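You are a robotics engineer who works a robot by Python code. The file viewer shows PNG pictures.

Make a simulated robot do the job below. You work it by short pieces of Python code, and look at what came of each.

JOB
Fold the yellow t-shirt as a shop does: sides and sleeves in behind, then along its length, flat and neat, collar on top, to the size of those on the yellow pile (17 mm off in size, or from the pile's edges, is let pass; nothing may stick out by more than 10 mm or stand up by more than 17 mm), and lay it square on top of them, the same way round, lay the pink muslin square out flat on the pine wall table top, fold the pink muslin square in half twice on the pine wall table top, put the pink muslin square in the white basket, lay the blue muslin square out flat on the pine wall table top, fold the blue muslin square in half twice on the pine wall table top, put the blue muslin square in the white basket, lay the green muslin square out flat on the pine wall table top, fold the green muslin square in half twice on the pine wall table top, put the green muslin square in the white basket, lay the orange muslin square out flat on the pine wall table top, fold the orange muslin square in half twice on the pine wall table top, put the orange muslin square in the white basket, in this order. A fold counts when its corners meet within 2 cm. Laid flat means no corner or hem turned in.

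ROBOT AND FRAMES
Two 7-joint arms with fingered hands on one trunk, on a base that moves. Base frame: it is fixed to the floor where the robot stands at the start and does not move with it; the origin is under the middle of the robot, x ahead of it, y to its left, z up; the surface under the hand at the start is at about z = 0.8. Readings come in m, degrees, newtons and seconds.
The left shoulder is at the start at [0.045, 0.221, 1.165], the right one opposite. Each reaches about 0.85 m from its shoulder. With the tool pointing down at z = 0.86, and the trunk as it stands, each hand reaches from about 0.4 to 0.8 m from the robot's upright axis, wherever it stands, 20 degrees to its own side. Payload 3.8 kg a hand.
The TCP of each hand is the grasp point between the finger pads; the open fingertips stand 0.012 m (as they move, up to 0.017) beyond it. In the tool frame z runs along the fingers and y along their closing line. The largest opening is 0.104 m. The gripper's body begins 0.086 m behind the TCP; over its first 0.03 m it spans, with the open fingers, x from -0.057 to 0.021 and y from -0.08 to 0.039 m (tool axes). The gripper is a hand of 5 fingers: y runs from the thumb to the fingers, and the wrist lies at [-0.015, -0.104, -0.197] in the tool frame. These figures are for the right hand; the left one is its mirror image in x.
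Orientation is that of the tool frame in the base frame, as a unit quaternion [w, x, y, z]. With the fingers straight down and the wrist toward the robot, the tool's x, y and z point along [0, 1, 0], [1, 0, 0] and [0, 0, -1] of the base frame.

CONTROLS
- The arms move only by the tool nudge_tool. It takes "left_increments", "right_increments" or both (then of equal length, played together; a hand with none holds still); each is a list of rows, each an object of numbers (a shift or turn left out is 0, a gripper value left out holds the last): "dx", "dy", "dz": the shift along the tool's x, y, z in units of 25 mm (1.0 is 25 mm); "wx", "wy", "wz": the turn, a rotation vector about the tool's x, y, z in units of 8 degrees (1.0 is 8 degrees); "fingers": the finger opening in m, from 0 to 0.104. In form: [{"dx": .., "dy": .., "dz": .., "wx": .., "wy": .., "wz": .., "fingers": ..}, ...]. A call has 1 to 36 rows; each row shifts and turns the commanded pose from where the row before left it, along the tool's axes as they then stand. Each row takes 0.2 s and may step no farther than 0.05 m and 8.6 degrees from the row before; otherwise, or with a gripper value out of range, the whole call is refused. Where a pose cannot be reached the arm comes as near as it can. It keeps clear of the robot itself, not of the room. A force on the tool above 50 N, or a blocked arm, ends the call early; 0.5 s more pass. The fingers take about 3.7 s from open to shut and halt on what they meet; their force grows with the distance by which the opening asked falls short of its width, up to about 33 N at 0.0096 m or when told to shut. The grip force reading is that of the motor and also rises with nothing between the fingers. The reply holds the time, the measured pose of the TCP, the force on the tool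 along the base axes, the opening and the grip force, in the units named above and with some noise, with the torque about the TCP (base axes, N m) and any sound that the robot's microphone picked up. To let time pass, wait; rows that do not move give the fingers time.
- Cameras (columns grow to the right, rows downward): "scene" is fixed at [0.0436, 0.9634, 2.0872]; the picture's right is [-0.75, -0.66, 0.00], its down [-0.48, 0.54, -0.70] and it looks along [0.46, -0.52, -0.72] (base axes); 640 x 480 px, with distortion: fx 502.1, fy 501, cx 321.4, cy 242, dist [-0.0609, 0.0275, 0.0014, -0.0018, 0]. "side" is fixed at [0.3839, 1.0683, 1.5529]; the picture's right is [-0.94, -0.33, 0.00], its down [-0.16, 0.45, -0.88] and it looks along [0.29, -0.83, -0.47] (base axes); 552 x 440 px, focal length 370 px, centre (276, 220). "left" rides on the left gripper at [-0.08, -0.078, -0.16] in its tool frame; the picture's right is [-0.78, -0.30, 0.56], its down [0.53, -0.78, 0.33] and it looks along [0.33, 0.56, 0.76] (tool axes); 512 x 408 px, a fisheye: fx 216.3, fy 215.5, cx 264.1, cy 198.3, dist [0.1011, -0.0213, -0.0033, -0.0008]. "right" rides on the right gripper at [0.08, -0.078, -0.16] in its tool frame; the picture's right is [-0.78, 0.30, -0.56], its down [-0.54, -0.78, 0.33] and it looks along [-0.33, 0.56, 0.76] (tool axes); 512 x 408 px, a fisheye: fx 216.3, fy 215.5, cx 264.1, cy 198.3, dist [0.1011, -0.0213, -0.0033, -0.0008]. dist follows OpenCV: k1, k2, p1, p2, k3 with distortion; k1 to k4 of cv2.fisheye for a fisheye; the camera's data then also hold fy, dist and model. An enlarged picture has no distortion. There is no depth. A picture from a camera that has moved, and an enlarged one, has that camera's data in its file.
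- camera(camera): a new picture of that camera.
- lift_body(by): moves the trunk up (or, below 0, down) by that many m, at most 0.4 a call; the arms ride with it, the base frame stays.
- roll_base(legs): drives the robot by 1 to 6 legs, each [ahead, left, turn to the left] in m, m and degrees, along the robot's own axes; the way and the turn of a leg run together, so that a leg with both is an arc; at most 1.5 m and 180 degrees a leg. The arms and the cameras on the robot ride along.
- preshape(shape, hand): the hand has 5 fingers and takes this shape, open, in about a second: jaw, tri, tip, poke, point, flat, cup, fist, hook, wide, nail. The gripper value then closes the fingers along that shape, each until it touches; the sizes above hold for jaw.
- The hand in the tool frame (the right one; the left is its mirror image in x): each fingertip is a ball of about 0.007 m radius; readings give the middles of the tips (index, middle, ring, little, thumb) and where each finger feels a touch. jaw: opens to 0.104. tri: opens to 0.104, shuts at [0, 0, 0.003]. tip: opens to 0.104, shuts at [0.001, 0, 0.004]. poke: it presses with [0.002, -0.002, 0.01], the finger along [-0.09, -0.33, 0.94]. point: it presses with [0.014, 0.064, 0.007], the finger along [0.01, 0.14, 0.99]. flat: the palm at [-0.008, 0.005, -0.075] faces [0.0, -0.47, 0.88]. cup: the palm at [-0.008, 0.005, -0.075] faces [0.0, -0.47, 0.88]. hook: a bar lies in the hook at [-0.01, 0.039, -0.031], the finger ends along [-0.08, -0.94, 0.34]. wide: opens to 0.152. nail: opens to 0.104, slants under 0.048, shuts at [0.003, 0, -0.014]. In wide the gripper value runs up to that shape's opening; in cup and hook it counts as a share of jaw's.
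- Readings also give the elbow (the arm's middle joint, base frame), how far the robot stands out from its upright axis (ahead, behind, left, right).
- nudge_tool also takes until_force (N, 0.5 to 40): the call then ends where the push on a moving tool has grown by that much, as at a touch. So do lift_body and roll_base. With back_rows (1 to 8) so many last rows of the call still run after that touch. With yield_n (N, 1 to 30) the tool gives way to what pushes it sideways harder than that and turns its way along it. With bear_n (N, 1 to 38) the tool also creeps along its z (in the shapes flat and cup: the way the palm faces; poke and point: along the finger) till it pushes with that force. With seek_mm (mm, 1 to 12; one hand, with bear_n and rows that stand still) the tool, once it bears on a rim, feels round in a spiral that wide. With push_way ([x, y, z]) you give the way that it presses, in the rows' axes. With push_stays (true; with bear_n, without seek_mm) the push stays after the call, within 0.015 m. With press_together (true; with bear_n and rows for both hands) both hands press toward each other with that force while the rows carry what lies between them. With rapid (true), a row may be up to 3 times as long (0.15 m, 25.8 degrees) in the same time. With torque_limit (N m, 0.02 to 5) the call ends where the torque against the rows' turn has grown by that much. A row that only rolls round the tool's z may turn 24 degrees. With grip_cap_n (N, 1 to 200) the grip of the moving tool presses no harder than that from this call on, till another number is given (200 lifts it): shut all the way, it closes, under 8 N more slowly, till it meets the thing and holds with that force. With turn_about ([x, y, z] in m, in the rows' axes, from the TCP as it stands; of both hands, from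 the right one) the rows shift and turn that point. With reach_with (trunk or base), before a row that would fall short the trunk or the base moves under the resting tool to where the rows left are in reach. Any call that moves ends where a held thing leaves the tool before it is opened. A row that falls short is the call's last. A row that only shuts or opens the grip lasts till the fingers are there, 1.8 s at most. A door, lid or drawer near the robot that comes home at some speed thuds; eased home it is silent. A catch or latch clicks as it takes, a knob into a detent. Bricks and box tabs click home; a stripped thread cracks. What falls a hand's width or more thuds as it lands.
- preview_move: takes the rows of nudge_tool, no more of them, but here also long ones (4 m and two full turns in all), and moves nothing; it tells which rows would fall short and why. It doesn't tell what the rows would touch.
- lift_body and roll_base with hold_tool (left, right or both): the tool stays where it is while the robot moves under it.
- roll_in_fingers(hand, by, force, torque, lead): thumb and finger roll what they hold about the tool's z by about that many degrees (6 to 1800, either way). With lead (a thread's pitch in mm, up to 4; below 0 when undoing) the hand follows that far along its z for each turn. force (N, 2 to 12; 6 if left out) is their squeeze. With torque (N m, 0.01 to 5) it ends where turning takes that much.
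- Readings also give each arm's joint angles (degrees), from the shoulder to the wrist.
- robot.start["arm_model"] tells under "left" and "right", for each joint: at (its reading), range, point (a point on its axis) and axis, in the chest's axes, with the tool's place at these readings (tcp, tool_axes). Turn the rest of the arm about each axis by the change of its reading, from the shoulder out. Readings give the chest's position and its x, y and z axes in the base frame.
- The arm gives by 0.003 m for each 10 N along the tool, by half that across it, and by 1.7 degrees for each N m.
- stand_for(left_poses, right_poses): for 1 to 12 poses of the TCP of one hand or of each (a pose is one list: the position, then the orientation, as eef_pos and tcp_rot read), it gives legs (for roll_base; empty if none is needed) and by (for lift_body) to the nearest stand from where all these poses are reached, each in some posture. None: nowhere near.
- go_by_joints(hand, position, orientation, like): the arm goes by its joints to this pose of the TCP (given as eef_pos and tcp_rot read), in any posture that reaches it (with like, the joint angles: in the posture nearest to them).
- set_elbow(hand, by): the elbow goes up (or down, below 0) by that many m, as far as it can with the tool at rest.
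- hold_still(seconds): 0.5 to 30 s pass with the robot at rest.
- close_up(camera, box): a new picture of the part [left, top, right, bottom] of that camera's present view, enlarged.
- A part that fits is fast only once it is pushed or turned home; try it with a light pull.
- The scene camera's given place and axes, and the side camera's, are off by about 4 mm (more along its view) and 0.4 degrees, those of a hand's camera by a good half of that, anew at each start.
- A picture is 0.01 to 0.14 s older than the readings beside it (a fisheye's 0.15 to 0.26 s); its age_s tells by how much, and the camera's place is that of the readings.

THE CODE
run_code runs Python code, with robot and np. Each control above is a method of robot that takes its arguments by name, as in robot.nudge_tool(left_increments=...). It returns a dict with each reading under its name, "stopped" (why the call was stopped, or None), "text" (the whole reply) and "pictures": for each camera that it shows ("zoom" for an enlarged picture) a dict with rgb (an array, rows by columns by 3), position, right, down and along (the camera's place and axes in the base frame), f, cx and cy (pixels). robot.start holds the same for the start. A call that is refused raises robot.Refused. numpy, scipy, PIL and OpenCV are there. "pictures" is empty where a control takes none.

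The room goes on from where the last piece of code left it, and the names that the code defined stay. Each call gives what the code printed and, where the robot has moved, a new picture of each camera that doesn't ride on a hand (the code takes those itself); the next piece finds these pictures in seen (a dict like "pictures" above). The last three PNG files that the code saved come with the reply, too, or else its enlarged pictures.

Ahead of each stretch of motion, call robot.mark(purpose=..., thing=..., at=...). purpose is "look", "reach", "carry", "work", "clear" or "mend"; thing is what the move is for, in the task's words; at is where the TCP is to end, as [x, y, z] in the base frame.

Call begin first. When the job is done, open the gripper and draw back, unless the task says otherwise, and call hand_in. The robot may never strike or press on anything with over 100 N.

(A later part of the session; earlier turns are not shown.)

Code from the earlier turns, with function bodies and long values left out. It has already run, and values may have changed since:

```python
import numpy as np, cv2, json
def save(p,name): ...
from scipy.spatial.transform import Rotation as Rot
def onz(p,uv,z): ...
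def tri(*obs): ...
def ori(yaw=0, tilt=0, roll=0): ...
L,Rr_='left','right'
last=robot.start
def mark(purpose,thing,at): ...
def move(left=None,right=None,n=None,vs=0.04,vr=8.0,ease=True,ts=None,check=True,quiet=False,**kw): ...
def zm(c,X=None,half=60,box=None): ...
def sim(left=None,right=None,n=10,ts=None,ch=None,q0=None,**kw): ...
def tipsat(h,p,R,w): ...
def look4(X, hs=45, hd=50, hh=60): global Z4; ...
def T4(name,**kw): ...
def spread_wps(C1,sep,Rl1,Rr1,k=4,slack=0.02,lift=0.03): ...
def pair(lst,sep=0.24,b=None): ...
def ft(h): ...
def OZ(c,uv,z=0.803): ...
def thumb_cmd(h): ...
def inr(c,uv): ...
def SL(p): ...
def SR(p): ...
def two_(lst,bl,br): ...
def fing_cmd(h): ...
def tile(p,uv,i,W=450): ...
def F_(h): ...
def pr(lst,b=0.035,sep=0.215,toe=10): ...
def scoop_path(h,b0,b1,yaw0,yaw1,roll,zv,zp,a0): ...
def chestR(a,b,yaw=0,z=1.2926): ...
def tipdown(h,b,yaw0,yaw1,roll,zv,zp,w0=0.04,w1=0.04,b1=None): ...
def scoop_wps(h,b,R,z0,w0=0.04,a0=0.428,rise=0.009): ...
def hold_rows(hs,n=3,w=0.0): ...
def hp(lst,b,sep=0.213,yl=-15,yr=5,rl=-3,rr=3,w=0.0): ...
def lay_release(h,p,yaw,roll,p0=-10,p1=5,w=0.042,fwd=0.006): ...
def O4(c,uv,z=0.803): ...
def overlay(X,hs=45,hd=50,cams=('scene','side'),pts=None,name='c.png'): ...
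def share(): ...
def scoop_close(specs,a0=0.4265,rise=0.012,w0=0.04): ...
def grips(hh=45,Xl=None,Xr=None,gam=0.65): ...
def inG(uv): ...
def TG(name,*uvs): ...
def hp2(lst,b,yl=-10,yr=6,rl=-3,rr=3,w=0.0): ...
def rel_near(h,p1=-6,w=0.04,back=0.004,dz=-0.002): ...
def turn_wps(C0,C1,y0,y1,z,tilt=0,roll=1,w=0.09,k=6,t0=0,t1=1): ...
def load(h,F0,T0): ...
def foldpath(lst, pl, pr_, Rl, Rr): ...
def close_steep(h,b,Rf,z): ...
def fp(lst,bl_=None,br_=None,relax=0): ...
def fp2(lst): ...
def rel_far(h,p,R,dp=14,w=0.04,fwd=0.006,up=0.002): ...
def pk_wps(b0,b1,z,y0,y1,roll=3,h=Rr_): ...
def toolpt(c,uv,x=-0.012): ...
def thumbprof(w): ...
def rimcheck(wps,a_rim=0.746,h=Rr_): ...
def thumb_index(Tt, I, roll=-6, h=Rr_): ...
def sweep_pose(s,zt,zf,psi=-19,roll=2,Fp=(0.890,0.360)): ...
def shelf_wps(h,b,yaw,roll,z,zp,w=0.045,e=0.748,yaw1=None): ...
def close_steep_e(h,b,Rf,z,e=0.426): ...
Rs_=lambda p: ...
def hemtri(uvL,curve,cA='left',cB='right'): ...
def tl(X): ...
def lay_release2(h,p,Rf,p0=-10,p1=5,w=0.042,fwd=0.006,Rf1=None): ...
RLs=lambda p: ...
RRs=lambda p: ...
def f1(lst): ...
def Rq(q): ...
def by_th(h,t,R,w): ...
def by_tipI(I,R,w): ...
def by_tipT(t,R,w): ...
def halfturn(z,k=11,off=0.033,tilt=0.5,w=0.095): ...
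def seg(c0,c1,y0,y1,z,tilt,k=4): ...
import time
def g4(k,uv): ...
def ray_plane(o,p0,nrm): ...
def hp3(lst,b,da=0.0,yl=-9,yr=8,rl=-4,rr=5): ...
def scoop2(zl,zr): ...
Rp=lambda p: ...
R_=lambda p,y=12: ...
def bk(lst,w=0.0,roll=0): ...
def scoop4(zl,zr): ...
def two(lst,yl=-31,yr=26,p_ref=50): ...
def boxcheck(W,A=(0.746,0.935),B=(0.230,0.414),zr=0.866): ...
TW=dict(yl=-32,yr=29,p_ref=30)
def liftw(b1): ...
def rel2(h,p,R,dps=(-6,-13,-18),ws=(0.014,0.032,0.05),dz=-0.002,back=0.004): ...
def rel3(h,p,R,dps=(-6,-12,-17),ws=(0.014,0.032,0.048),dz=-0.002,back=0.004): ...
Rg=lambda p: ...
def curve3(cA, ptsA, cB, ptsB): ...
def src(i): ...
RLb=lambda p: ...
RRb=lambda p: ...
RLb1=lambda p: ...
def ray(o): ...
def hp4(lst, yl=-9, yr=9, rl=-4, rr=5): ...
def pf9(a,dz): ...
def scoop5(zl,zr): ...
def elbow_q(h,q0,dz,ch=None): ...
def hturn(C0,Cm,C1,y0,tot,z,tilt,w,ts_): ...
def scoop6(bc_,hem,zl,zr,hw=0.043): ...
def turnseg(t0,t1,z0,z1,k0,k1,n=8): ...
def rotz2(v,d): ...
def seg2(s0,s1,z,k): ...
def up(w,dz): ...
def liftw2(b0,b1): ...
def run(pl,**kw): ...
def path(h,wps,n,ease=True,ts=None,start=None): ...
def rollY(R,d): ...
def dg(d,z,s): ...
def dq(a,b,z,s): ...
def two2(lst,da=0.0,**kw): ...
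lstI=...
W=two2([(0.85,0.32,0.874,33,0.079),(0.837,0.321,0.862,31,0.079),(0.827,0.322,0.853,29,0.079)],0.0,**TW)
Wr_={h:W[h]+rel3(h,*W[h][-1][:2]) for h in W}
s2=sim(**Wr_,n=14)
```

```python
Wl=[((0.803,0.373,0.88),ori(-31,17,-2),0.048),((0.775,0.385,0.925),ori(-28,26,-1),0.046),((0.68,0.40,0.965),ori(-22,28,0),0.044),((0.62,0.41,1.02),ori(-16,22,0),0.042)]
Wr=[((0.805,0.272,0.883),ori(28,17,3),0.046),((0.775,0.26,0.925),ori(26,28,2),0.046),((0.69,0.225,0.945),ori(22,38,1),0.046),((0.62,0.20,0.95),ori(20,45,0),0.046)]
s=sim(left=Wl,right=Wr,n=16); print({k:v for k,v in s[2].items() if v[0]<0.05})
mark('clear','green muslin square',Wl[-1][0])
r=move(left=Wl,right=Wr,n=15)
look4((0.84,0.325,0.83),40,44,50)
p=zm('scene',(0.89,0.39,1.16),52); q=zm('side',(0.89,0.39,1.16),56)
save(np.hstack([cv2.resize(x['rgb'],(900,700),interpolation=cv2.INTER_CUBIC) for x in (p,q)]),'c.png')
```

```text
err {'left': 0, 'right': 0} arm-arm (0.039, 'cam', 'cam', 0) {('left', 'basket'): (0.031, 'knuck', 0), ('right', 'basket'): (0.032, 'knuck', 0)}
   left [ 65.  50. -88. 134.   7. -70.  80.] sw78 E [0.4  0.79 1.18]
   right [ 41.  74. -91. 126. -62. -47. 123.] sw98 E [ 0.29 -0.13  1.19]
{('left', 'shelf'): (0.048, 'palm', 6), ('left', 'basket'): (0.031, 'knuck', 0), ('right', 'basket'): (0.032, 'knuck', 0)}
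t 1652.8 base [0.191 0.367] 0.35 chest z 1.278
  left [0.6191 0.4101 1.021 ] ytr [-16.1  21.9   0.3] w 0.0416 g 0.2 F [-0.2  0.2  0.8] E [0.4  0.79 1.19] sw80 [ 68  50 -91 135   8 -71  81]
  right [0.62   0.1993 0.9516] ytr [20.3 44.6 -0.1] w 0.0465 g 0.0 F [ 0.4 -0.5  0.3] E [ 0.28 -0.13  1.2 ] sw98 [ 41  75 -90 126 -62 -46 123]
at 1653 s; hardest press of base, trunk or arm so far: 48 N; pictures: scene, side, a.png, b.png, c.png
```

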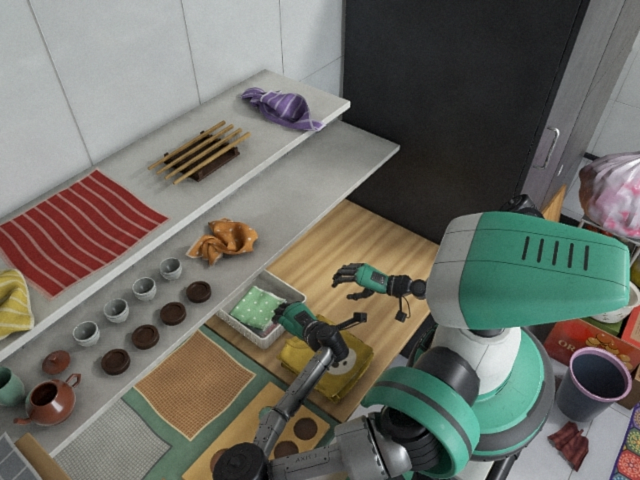

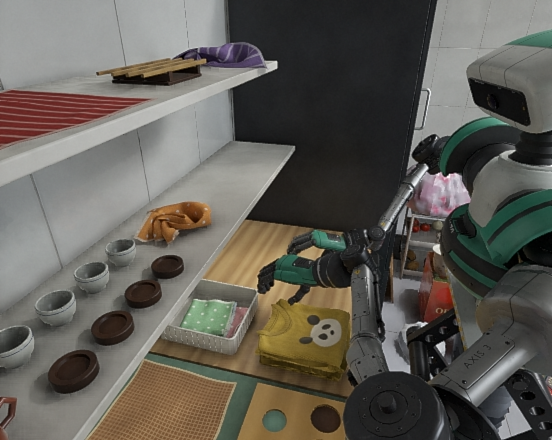

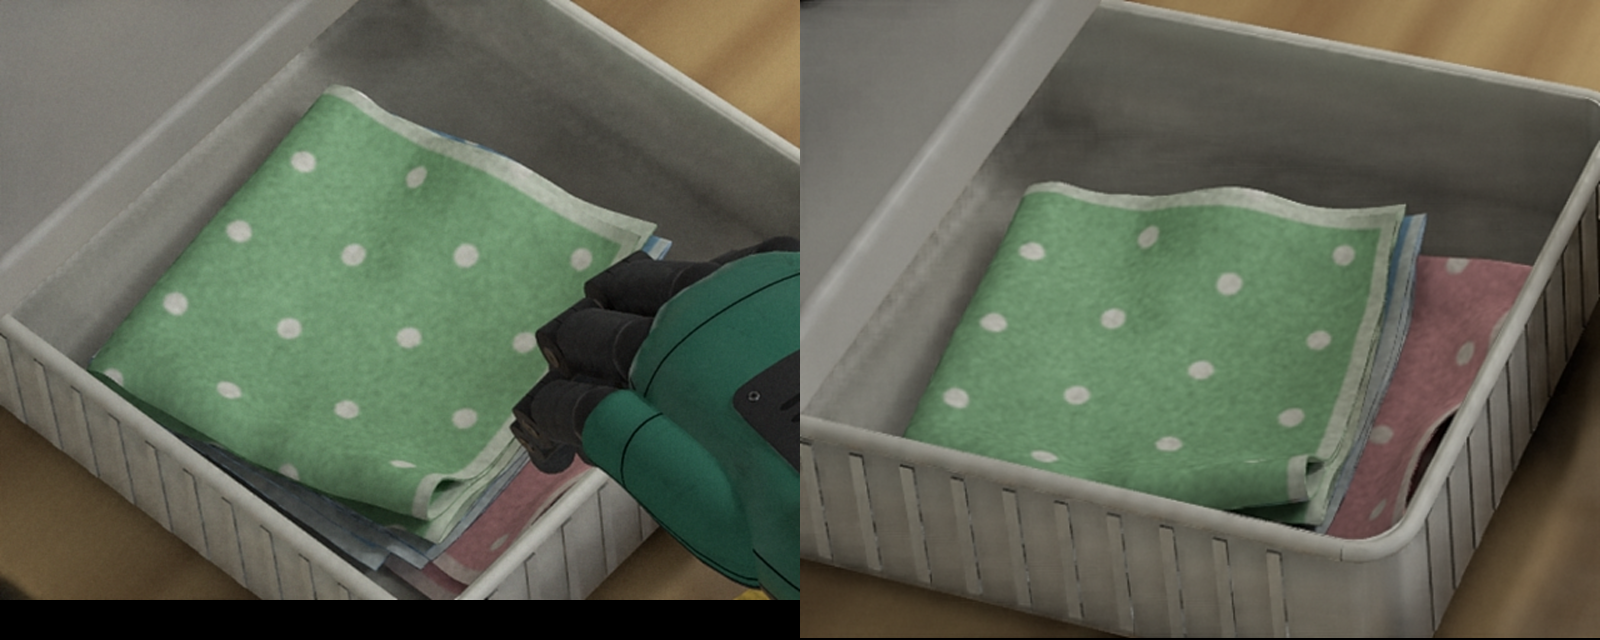

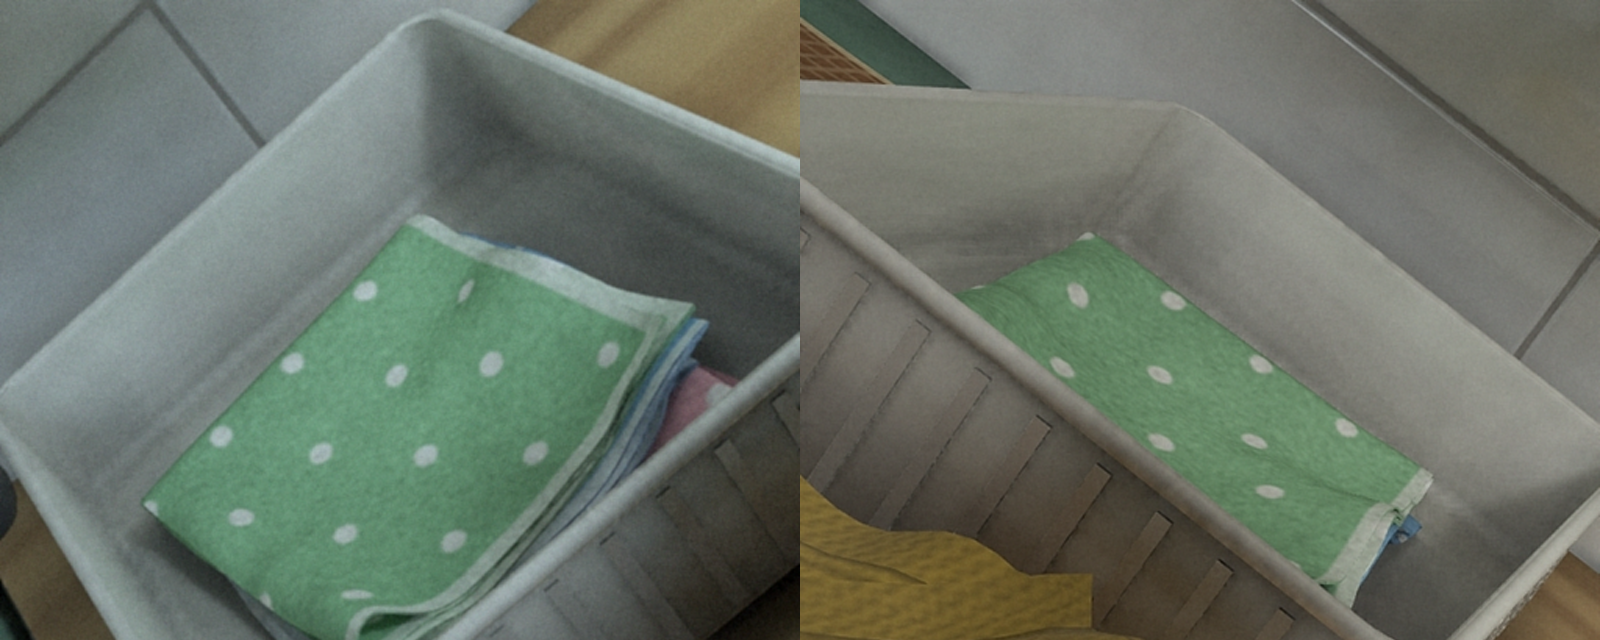

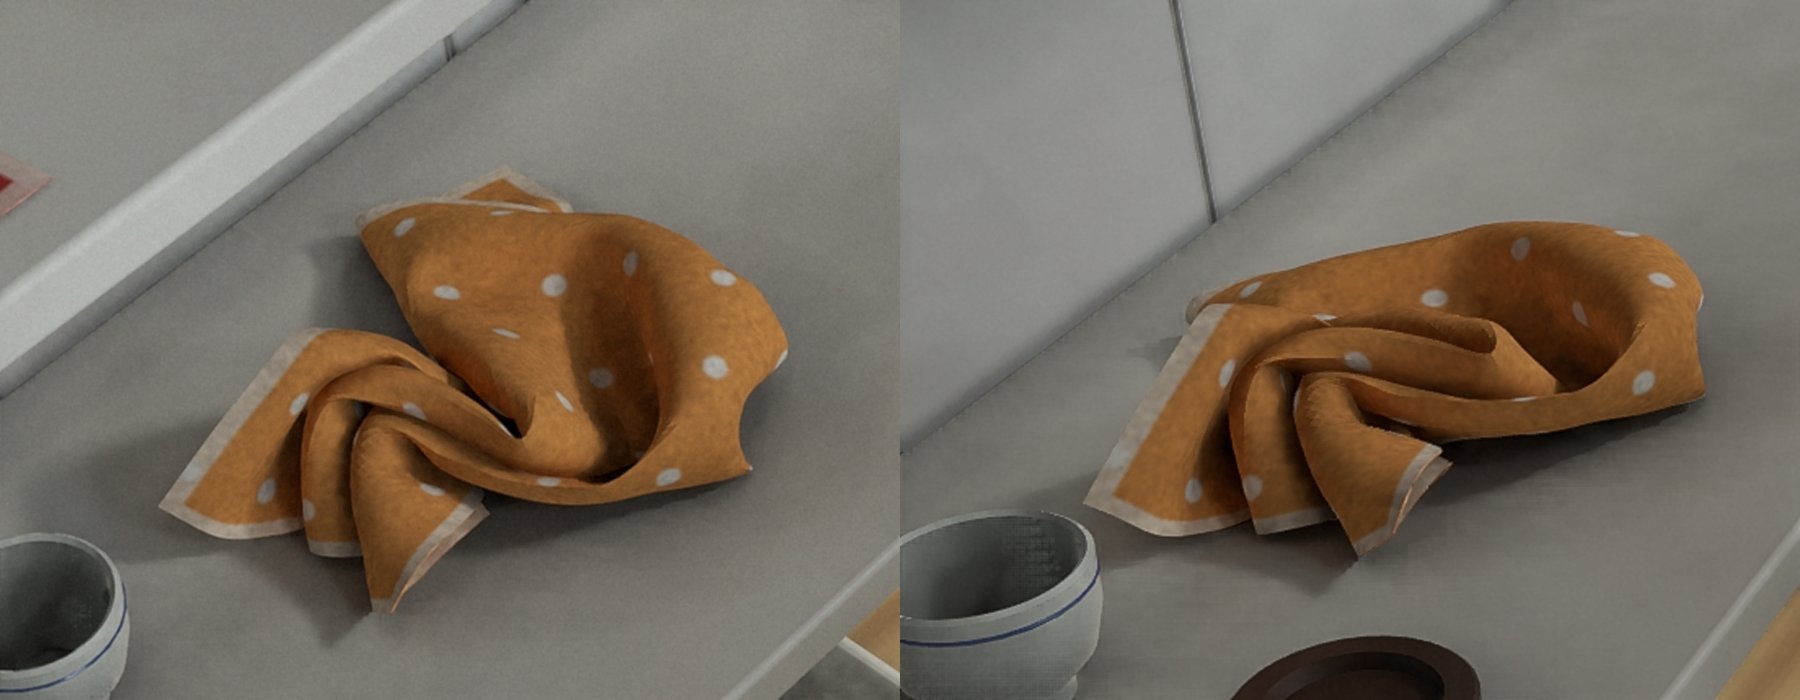

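```python
look4(np.array([0.885,0.40,1.155]),hs=42,hd=46,hh=60)
p=zm('scene',(0.85,0.445,1.155),22); q=zm('side',(0.85,0.445,1.155),24)
save(np.hstack([cv2.resize(x['rgb'],(900,700),interpolation=cv2.INTER_CUBIC) for x in (p,q)]),'c.png')
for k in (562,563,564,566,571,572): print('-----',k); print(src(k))
```

```text
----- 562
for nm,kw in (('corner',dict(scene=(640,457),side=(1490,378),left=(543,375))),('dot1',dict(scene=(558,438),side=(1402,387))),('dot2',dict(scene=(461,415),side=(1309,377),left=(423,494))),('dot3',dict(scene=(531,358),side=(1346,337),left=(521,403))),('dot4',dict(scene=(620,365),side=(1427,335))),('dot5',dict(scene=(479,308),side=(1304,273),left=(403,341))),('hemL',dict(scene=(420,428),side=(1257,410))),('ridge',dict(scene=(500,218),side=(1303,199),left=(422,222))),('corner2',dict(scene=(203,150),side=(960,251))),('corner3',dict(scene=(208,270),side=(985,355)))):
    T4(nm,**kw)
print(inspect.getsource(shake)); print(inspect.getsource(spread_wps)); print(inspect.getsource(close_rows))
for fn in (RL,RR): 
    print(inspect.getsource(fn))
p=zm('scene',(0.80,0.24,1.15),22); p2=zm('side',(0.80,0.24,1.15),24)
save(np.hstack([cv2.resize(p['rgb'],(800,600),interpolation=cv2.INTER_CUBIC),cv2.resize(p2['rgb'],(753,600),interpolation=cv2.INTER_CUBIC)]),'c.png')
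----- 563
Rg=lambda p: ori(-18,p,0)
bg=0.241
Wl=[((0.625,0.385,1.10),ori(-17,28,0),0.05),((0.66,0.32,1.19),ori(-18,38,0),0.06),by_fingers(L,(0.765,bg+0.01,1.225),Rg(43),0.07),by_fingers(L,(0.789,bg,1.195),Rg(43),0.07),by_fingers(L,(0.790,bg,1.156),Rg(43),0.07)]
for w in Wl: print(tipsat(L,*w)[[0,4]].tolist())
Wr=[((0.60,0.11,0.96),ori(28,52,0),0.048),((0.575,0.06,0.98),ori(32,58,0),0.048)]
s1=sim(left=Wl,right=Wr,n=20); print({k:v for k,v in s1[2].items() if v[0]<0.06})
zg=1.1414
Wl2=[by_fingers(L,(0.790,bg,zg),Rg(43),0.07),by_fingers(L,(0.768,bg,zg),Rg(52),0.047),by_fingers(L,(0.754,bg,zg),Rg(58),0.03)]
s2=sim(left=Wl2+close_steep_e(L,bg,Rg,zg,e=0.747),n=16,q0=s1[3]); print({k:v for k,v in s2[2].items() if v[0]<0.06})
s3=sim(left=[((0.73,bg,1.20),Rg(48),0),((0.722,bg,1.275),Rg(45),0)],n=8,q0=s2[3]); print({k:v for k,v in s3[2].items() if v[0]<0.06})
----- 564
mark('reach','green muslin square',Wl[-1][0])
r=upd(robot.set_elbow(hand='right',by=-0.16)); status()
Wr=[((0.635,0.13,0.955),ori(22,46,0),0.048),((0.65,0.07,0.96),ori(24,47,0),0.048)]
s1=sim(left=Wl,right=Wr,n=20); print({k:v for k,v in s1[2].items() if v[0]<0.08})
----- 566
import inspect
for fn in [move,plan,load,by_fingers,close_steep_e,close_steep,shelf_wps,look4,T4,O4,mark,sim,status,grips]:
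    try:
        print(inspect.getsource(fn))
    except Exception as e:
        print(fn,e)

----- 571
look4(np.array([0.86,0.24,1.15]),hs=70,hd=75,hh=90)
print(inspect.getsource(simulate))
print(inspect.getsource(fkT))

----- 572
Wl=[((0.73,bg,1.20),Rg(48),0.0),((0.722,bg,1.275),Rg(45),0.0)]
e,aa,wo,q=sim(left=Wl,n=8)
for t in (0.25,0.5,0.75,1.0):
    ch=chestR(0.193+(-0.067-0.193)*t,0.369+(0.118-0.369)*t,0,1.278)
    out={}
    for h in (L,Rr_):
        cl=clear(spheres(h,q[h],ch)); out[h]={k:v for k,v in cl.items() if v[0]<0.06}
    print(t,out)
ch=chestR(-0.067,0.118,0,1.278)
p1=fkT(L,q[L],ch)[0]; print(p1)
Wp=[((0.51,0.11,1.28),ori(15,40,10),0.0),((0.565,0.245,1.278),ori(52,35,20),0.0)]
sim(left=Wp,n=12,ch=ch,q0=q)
at 1653 s; hardest press of base, trunk or arm so far: 48 N; pictures: a.png, b.png, c.png
```

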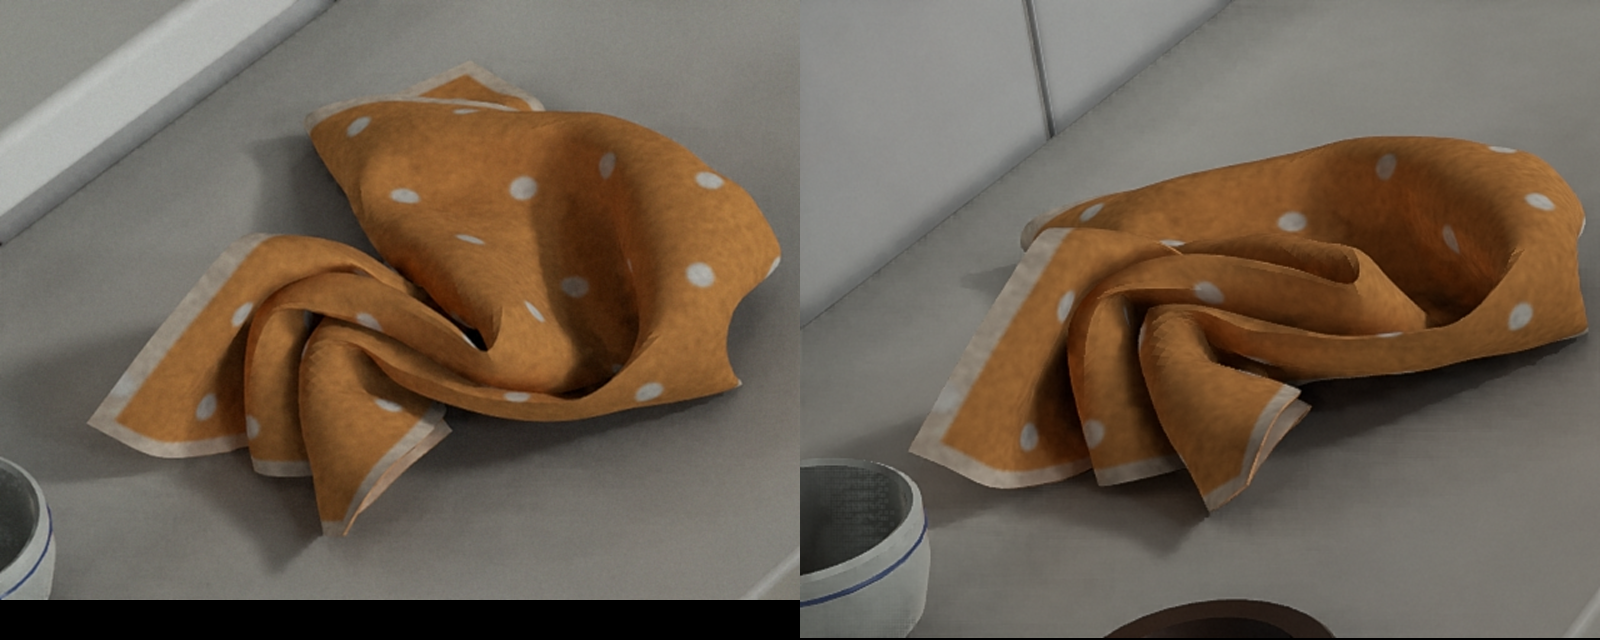

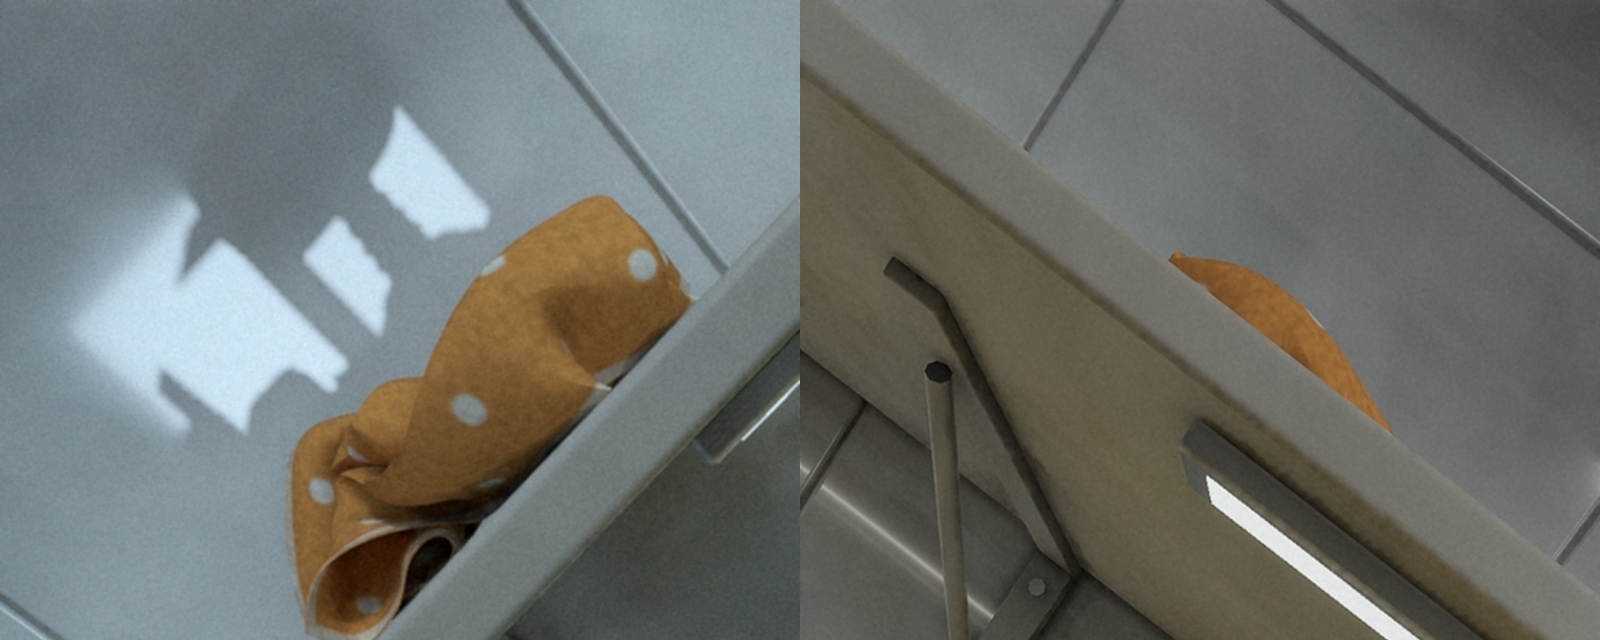

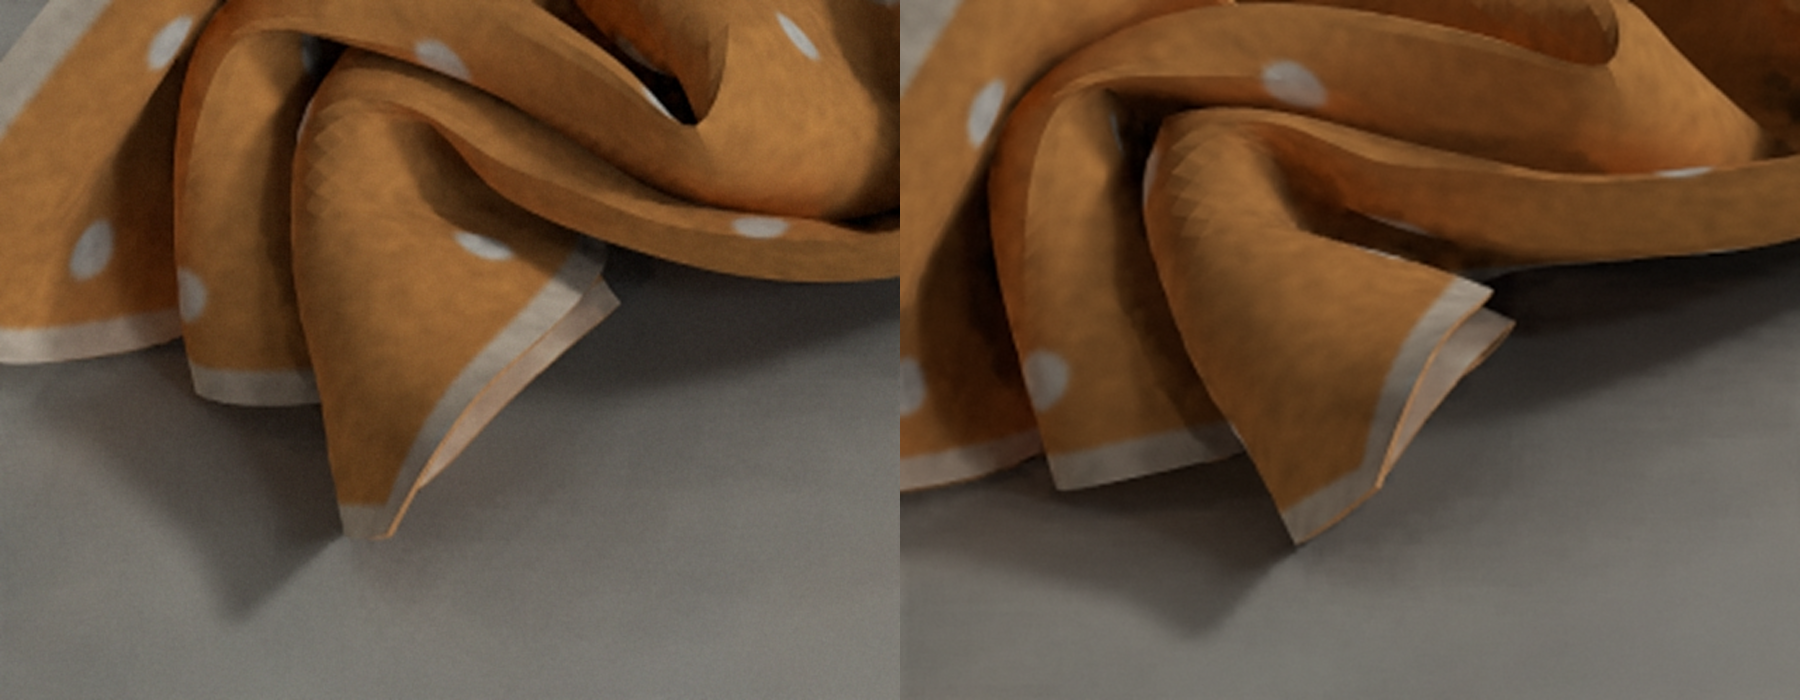

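```python
K1=T4('K1',scene=(88,424),side=(909,451)); D1=T4('dot1',scene=(205,407),side=(1029,437)); D2=T4('dot2',scene=(242,314),side=(1066,305))
h1=curve3('scene',[(88,424),(130,447),(170,457),(210,454),(245,446)],'side',[(909,451),(945,474),(985,487),(1035,482),(1088,468)]) 
print(np.round(h1,4))
h2=curve3('scene',[(88,424),(130,368),(180,303),(228,247),(258,234)],'side',[(909,451),(950,375),(995,300),(1037,233),(1060,228)])
print(np.round(h2,4))
T4('pleat1',scene=(253,473),side=(1098,486)); T4('pleat2',scene=(323,535),side=(1210,512)); T4('pleat2 end',scene=(452,430),side=(1311,406)); T4('dotp',scene=(252,429),side=(1094,433)); T4('dotr',scene=(367,319),side=(1208,292))
T4('nearR',scene=(741,384),side=(1588,332),left=(611,387)); T4('dot',scene=(699,274),side=(1540,201),left=(492,265)); T4('dot',scene=(649,391),side=(1520,316),left=(469,409)); T4('dot',scene=(523,188),side=(1293,222)); T4('far fold',scene=(306,121),side=(1023,240))
O4('scene',(471,61),1.143); O4('scene',(545,108),1.145)
p=zm('scene',(0.91,0.52,1.16),30); q=zm('side',(0.91,0.52,1.16),34)
PZ=(p,q)
save(np.hstack([cv2.resize(x['rgb'],(900,int(900*x['rgb'].shape[0]/x['rgb'].shape[1])),interpolation=cv2.INTER_CUBIC)[:670] for x in (p,q)]),'c.png'); print(p['rgb'].shape,q['rgb'].shape)
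```

```text
K1 [0.9121 0.487  1.1626] [array([0.5, 0.4]), array([ 0. , -0.1])]
dot1 [0.9009 0.458  1.1516] [array([1.1, 0.9]), array([-0.7, -0.5])]
dot2 [0.893  0.4452 1.1823] [array([0.6, 0.5]), array([-0.1, -0.2])]
(88, 424) [0.9121 0.487  1.1626] 0.7
(130, 447) [0.9055 0.4807 1.1526] 0.6
(170, 457) [0.8985 0.4742 1.1477] 0.6
(210, 454) [0.8932 0.4654 1.1448] 0.6
(245, 446) [0.8894 0.4566 1.1429] 0.6
[[0.9121 0.487  1.1626]
 [0.9055 0.4807 1.1526]
 [0.8985 0.4742 1.1477]
 [0.8932 0.4654 1.1448]
 [0.8894 0.4566 1.1429]]
(88, 424) [0.8946 0.4975 1.1831] 0.5
(130, 368) [0.9106 0.4714 1.1722] 0.6
(180, 303) [0.9072 0.4537 1.1846] 0.5
(228, 247) [0.9014 0.439  1.1976] 0.6
(258, 234) [0.9027 0.4282 1.1932] 1.2
[[0.8946 0.4975 1.1831]
 [0.9106 0.4714 1.1722]
 [0.9072 0.4537 1.1846]
 [0.9014 0.439  1.1976]
 [0.9027 0.4282 1.1932]]
pleat1 [0.8805 0.4622 1.1432] [array([-0.3, -0.1]), array([0.8, 0.3])]
pleat2 [0.8482 0.4668 1.1441] [array([0.7, 0.7]), array([-0.3, -0.3])]
pleat2 end [0.8452 0.4214 1.1481] [array([0.6, 0.6]), array([-0.2, -0.2])]
dotp [0.8823 0.4578 1.1553] [array([0.3, 0.3]), array([ 0.2, -0. ])]
dotr [0.8678 0.4243 1.1787] [array([1.6, 1.3]), array([-1.2, -0.7])]
nearR [0.8017 0.354  1.1392] [array([ 4.2, -2.9]), array([-1.1,  0.1]), array([-0.9,  3.7])]
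dot [0.8113 0.355  1.177 ] [array([ 4.1, -2.8]), array([-1. ,  0.6]), array([-0.9,  3.3])]
dot [0.805  0.3844 1.1595] [array([ 2.9, -2.1]), array([-0.7,  0.3]), array([-0.5,  2.4])]
dot [0.887  0.3501 1.1588] [array([0.8, 0.7]), array([-0.3, -0.3])]
far fold [0.9634 0.3619 1.1491] [array([1.2, 0.9]), array([-0.7, -0.4])]
scene (471, 61) [0.9499 0.3109 1.143 ]
scene (545, 108) [0.917  0.3135 1.145 ]
(480, 640, 3) (440, 552, 3)
at 1653 s; hardest press of base, trunk or arm so far: 48 N; pictures: c.png
```

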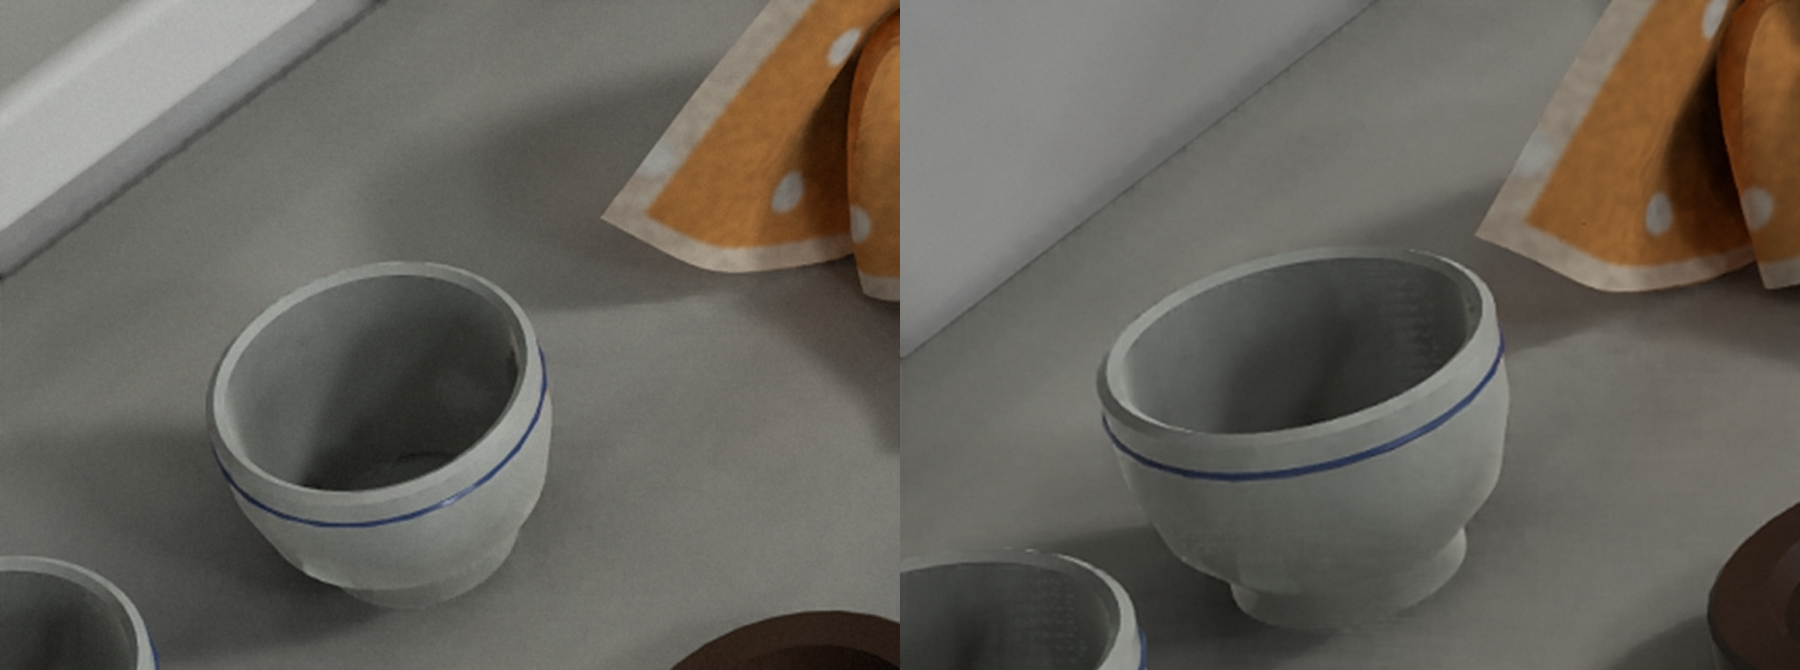

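```python
def in9(i,uv):
    p=PZ[i]; s=p['rgb'].shape[1]/900; return (p,((uv[0]-900*i)*s,uv[1]*s))
Cc,rs=tri(in9(0,(377,381)),in9(1,(1298,340))); print('cup rim centre',Cc.round(4),rs)
for i,uv in ((0,(207,405)),(0,(541,345)),(0,(400,262)),(0,(350,503)),(1,(1097,383)),(1,(1497,305))):
    X=onz(*in9(i,uv),Cc[2]); print(uv,X.round(4),np.linalg.norm(X-Cc).round(4))
for i,uv in ((0,(830,611)),(0,(690,655)),(1,(1795,505)),(1,(1710,600))): print('saucer',onz(*in9(i,uv),1.16).round(4))
```

```text
cup rim centre [0.9    0.5424 1.1792] [array([-0.4, -0.1]), array([1.1, 0.4])]
(207, 405) [0.9176 0.5627 1.1792] 0.0268
(541, 345) [0.8846 0.5208 1.1792] 0.0265
(400, 262) [0.9171 0.5226 1.1792] 0.0262
(350, 503) [0.883  0.5624 1.1792] 0.0263
(1097, 383) [0.9205 0.5594 1.1792] 0.0266
(1497, 305) [0.8785 0.5268 1.1792] 0.0266
saucer [0.8198 0.522  1.16  ]
saucer [0.8308 0.5421 1.16  ]
saucer [0.8281 0.5365 1.16  ]
saucer [0.8271 0.5601 1.16  ]
at 1653 s; hardest press of base, trunk or arm so far: 48 N; pictures: none, as the robot has not moved
```

```python
def handpts(h,p,R,w):
    m=-1 if h==L else 1; yt=0.007+w/2; out=[]
    def cap(a,b,r0,r1):
        for t in np.linspace(0,1,5): out.append((np.array(a)*(1-t)+np.array(b)*t,r0*(1-t)+r1*t))
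    for x,z0 in ((0.006,0.004),(-0.011,0.004),(-0.028,0.0),(-0.043,-0.012)):
        xm=x*1.1
        cap((m*x,yt,z0),(m*x,yt+0.007,z0-0.018),0.0078,0.009); cap((m*x,yt+0.007,z0-0.018),(m*xm,yt*0.7+0.02,z0-0.04),0.009,0.0095); cap((m*xm,yt*0.7+0.02,z0-0.04),(m*xm,0.025,-0.083),0.0095,0.011)
    cap((0,-yt,0.002),(0,-yt-0.007,-0.018),0.0085,0.01); cap((0,-yt-0.007,-0.018),(0,-0.045-w*0.1,-0.06),0.01,0.016); cap((0,-0.045,-0.06),(0,-0.04,-0.1),0.016,0.022)
    cap((-m*0.044,0.02,-0.085),(-m*0.04,-0.03,-0.13),0.014,0.018)
    return [(np.array(p)+R@q+(0.003 if h==L else 0),r) for q,r in out]
def cyl(P_,c,r,zt):
    d=np.hypot(P_[0]-c[0],P_[1]-c[1])-r; dz=P_[2]-zt
    return np.hypot(max(d,0),max(dz,0)) if (d>0 or dz>0) else max(d,dz)
def cupcheck(h,W):
    for p,R,w in W:
        hp_=handpts(h,p,R,w)
        print(np.round(p,3),'cup %.3f saucer %.3f shelf %.3f'%(min(cyl(q,(0.9,0.5424),0.027,1.18)-r for q,r in hp_),min(cyl(q,(0.795,0.55),0.038,1.162)-r for q,r in hp_),min(q[2]-r-1.1415 for q,r in hp_)))
nb=np.array([0.92,-0.35,-0.15]); nb/=np.linalg.norm(nb); dd=np.array([-0.36,-0.93,0.0]); dd-=nb*(dd@nb); dd/=np.linalg.norm(dd)
Pp=np.array([0.901,0.460,1.162])
for yw,pt,ro in ((-22,10,-15),(-22,15,-22),(-25,20,-25),(-30,20,-20),(-22,10,-28)):
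    R=ori(yw,pt,ro); ax=np.cross(nb,R[:,1]); ang=np.arcsin(np.linalg.norm(ax)); d2=Rot.from_rotvec(ax/np.linalg.norm(ax)*ang).apply(dd); dt=R.T@d2
    print(yw,pt,ro,'twist %.0f'%np.degrees(ang),'diag from z toward index %.0f'%np.degrees(np.arctan2(-dt[0],dt[2])))
    cupcheck(L,[(Pp+R[:,1]*0.005,R,0.035),(Pp,R,0.0)])
    e=sim(left=[((0.63,0.42,1.12),ori(-18,22,-3),0.04),((0.70,0.44,1.22),ori(-20,22,-8),0.038),(Pp+np.array([-0.06,0,0.085]),R,0.035),(Pp+np.array([0,0,0.05]),R,0.035),(Pp,R,0.035)],n=24); print({k:v for k,v in e[2].items() if v[0]<0.06 and k[0]==L})
```

```text
-22 10 -15 twist 18 diag from z toward index 75
[0.906 0.458 1.163] cup 0.028 saucer 0.054 shelf 0.010
[0.901 0.46  1.162] cup 0.012 saucer 0.053 shelf 0.010
err {'left': 0.0002} arm-arm (0.172, 'cam', 'cam', 0) {('left', 'shelf2'): (-0.026, 'wrist', 17)}
   left [ 88.  23. -70.  50.  86. -54.   7.] sw72 E [0.49 0.68 1.27]
{('left', 'shelf'): (0.039, 'knuck', 23), ('left', 'shelf2'): (-0.026, 'wrist', 17), ('left', 'wall'): (0.044, 'knuck', 22)}
-22 15 -22 twist 23 diag from z toward index 67
[0.906 0.459 1.163] cup 0.024 saucer 0.046 shelf 0.009
[0.901 0.46  1.162] cup 0.008 saucer 0.045 shelf 0.007
err {'left': 0.0002} arm-arm (0.172, 'cam', 'cam', 0) {('left', 'shelf'): (0.034, 'knuck', 23), ('left', 'shelf2'): (-0.006, 'wrist', 17)}
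   left [ 84.  27. -68.  55.  89. -48.   9.] sw71 E [0.48 0.7  1.25]
{('left', 'shelf'): (0.034, 'knuck', 23), ('left', 'shelf2'): (-0.006, 'wrist', 17), ('left', 'wall'): (0.047, 'knuck', 21)}
-25 20 -25 twist 27 diag from z toward index 64
[0.906 0.459 1.164] cup 0.021 saucer 0.039 shelf 0.007
[0.901 0.46  1.162] cup 0.007 saucer 0.038 shelf 0.006
err {'left': 0} arm-arm (0.172, 'cam', 'cam', 0) {('left', 'shelf'): (0.032, 'knuck', 23), ('left', 'shelf2'): (0.01, 'wrist', 17)}
   left [ 81.  29. -66.  58.  93. -43.   6.] sw69 E [0.48 0.71 1.24]
{('left', 'shelf'): (0.032, 'knuck', 23), ('left', 'shelf2'): (0.01, 'wrist', 17), ('left', 'wall'): (0.048, 'knuck', 21)}
-30 20 -20 twist 27 diag from z toward index 69
[0.905 0.458 1.164] cup 0.019 saucer 0.041 shelf 0.007
[0.901 0.46  1.162] cup 0.013 saucer 0.040 shelf 0.008
err {'left': 0} arm-arm (0.172, 'cam', 'cam', 0) {('left', 'shelf2'): (0.004, 'wrist', 17)}
   left [ 83.  27. -66.  54.  95. -46.  -4.] sw69 E [0.48 0.7  1.25]
{('left', 'shelf'): (0.036, 'knuck', 23), ('left', 'shelf2'): (0.004, 'wrist', 17), ('left', 'wall'): (0.045, 'knuck', 21)}
-22 10 -28 twist 18 diag from z toward index 62
[0.906 0.459 1.163] cup 0.020 saucer 0.049 shelf 0.007
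[0.901 0.46  1.162] cup 0.010 saucer 0.048 shelf 0.004
err {'left': 0.0001} arm-arm (0.172, 'cam', 'cam', 0) {('left', 'shelf'): (0.027, 'knuck', 23), ('left', 'shelf2'): (-0.009, 'wrist', 17)}
   left [ 86.  21. -65.  43.  97. -55.   1.] sw67 E [0.49 0.67 1.26]
{('left', 'shelf'): (0.027, 'knuck', 23), ('left', 'shelf2'): (-0.009, 'wrist', 17), ('left', 'wall'): (0.041, 'knuck', 21)}
at 1653 s; hardest press of base, trunk or arm so far: 48 N; pictures: none, as the robot has not moved
```

```python
Ro=ori(-25,20,-22)
Wl=[((0.635,0.42,1.11),ori(-18,27,-3),0.04),((0.69,0.44,1.205),ori(-20,35,-9),0.038),((0.80,0.452,1.228),ori(-23,35,-16),0.036),(Pp+np.array([0.002,-0.002,0.05]),ori(-25,28,-22),0.035)]
Wr=[((0.627,0.165,0.953),ori(21,45,0),0.048),((0.635,0.13,0.955),ori(22,46,0),0.048),((0.643,0.10,0.958),ori(23,47,0),0.048),((0.65,0.07,0.96),ori(24,47,0),0.048)]
qr=elbow_q(Rr_,last['right_joint angles'],-0.16)
e=sim(left=Wl,right=Wr,n=24,q0={L:np.array(last['left_joint angles']),Rr_:qr}); print({k:v for k,v in e[2].items() if v[0]<0.06})
e2=sim(left=[(Pp+Ro[:,1]*0.005,Ro,0.035)],n=6,q0=e[3]); print({k:v for k,v in e2[2].items() if v[0]<0.06})
cupcheck(L,Wl[2:]); print(tipsat(L,*Wl[-1]))
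for p,R,w in path(L,Wl,24)[2:12]: print(p.round(3),tipsat(L,p,R,w)[[1,4]].tolist())
```

```text
err {'left': 0, 'right': 0.0002} arm-arm (0.172, 'cam', 'cam', 0) {}
   left [ 89.  34. -77.  66.  91. -33.  16.] sw80 E [0.47 0.73 1.27]
   right [-32.  63.   1. 112.  43.  15.  11.] sw86 E [ 0.17 -0.12  1.15]
{('left', 'wall'): (0.054, 'knuck', 23)}
err {'left': 0} arm-arm (0.507, 'cam', 'palm', 5) {}
   left [ 87.  29. -76.  57.  98. -39.   5.] sw78 E [0.48 0.71 1.26]
{('left', 'shelf'): (0.036, 'knuck', 5), ('left', 'wall'): (0.044, 'knuck', 5)}
[0.8   0.452 1.228] cup 0.075 saucer 0.068 shelf 0.066
[0.903 0.458 1.212] cup 0.044 saucer 0.071 shelf 0.053
[[0.923 0.446 1.222]
 [0.93  0.46  1.215]
 [0.936 0.476 1.213]
 [0.937 0.496 1.219]
 [0.881 0.462 1.199]]
[0.622 0.413 1.05 ] [[0.651, 0.416, 1.058], [0.597, 0.42, 1.037]]
[0.624 0.414 1.064] [[0.653, 0.417, 1.072], [0.6, 0.421, 1.051]]
[0.627 0.416 1.08 ] [[0.656, 0.419, 1.088], [0.604, 0.423, 1.066]]
[0.631 0.418 1.097] [[0.66, 0.421, 1.105], [0.608, 0.425, 1.083]]
[0.636 0.421 1.115] [[0.664, 0.424, 1.123], [0.613, 0.427, 1.1]]
[0.644 0.424 1.136] [[0.671, 0.427, 1.144], [0.621, 0.43, 1.121]]
[0.653 0.429 1.158] [[0.681, 0.432, 1.167], [0.631, 0.434, 1.143]]
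[0.665 0.433 1.18 ] [[0.692, 0.437, 1.189], [0.644, 0.439, 1.164]]
[0.679 0.437 1.197] [[0.706, 0.441, 1.207], [0.658, 0.442, 1.181]]
[0.695 0.441 1.207] [[0.722, 0.445, 1.217], [0.675, 0.446, 1.191]]
at 1653 s; hardest press of base, trunk or arm so far: 48 N; pictures: none, as the robot has not moved
```

```python
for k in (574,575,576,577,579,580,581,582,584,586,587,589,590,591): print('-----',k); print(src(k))
qn={h:np.array(last[h+'_joint angles']) for h in (L,Rr_)}
for dz in (0,-0.05,-0.1):
    qr=elbow_q(Rr_,qn[Rr_],dz) if dz else qn[Rr_]
    e=sim(right=Wr,n=12,q0={L:qn[L],Rr_:qr}); print(dz,qr.round(0),{k:v for k,v in e[2].items() if v[0]<0.06})
```

```text
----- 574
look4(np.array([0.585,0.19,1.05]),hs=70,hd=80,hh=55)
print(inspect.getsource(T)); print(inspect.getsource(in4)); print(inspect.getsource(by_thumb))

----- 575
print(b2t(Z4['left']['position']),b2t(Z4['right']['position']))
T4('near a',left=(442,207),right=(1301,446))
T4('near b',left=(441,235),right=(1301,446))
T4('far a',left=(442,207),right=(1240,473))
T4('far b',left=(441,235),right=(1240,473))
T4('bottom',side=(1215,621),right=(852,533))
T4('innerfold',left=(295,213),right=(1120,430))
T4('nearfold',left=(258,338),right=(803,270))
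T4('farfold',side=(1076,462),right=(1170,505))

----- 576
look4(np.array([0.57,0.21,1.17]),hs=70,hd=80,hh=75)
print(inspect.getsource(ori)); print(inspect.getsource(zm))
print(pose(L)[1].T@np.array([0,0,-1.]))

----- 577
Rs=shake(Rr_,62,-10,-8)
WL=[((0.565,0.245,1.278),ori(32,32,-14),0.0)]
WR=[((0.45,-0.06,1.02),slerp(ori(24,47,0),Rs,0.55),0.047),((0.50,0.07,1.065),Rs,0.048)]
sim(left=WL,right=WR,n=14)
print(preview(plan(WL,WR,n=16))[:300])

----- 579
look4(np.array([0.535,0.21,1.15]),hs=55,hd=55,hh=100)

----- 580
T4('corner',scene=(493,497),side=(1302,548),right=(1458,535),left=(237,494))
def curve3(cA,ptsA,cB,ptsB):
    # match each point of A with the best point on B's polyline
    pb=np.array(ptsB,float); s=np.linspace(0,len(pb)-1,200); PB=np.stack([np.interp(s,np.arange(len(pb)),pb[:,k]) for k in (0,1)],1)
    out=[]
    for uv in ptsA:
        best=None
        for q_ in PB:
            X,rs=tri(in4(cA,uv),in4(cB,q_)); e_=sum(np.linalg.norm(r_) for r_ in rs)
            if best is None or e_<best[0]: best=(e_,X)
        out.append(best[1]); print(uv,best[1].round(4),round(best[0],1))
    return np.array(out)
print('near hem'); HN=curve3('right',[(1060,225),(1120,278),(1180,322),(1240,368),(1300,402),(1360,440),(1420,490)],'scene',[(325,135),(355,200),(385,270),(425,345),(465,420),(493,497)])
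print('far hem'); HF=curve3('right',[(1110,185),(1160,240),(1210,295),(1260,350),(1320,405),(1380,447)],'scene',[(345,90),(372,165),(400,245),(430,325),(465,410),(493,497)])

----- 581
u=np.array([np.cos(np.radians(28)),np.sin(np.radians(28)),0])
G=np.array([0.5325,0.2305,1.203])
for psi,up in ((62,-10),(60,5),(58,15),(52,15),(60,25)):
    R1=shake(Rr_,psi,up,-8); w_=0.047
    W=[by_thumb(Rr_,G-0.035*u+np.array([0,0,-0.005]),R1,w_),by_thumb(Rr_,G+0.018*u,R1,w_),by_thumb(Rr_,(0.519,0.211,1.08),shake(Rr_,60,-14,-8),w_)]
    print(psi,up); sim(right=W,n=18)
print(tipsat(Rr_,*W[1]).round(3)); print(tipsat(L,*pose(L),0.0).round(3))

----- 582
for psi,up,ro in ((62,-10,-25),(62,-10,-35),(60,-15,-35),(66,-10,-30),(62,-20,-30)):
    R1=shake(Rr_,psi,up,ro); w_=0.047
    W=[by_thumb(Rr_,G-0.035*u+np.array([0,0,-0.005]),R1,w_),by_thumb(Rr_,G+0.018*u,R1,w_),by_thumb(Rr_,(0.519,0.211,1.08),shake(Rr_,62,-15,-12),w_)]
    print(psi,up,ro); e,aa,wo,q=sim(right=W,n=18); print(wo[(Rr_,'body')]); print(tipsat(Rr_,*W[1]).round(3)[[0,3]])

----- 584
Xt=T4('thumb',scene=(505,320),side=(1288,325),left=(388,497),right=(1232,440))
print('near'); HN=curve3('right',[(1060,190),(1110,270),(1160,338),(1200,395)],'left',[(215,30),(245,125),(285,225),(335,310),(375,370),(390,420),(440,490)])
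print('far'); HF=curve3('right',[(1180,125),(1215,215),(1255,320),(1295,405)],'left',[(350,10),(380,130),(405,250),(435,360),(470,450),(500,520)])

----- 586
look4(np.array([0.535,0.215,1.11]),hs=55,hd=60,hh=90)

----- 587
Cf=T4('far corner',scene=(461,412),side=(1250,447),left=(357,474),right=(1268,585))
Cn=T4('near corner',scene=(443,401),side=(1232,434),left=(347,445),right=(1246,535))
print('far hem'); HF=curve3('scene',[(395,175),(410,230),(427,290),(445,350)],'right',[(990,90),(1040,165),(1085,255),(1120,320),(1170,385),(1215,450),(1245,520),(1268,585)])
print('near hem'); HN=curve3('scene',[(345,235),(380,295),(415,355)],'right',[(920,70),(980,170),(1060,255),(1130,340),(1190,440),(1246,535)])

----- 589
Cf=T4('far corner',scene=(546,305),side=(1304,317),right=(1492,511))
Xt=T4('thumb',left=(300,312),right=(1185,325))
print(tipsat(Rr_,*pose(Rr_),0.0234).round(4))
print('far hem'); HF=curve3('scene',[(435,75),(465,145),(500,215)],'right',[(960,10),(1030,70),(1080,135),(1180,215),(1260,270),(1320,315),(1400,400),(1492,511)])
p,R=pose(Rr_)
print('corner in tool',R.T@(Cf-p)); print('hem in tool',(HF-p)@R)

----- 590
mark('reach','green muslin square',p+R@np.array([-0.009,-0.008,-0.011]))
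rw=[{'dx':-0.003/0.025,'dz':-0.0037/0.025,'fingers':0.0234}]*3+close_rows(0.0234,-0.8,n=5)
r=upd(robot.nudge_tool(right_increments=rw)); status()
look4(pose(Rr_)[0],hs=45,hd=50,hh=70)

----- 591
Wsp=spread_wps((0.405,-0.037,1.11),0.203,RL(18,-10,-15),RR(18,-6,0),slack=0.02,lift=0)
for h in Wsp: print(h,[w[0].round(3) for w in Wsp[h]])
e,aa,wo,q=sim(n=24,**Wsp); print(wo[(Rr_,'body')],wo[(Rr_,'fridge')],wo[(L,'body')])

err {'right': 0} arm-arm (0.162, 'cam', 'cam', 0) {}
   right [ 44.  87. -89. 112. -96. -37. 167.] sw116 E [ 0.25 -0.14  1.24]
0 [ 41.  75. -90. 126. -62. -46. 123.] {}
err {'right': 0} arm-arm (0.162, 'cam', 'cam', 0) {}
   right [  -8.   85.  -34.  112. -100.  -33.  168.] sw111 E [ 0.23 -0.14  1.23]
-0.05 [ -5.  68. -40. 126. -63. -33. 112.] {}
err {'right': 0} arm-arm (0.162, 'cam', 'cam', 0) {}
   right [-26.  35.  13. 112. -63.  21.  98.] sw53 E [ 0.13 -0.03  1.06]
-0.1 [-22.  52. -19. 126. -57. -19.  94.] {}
at 1653 s; hardest press of base, trunk or arm so far: 48 N; pictures: none, as the robot has not moved
```

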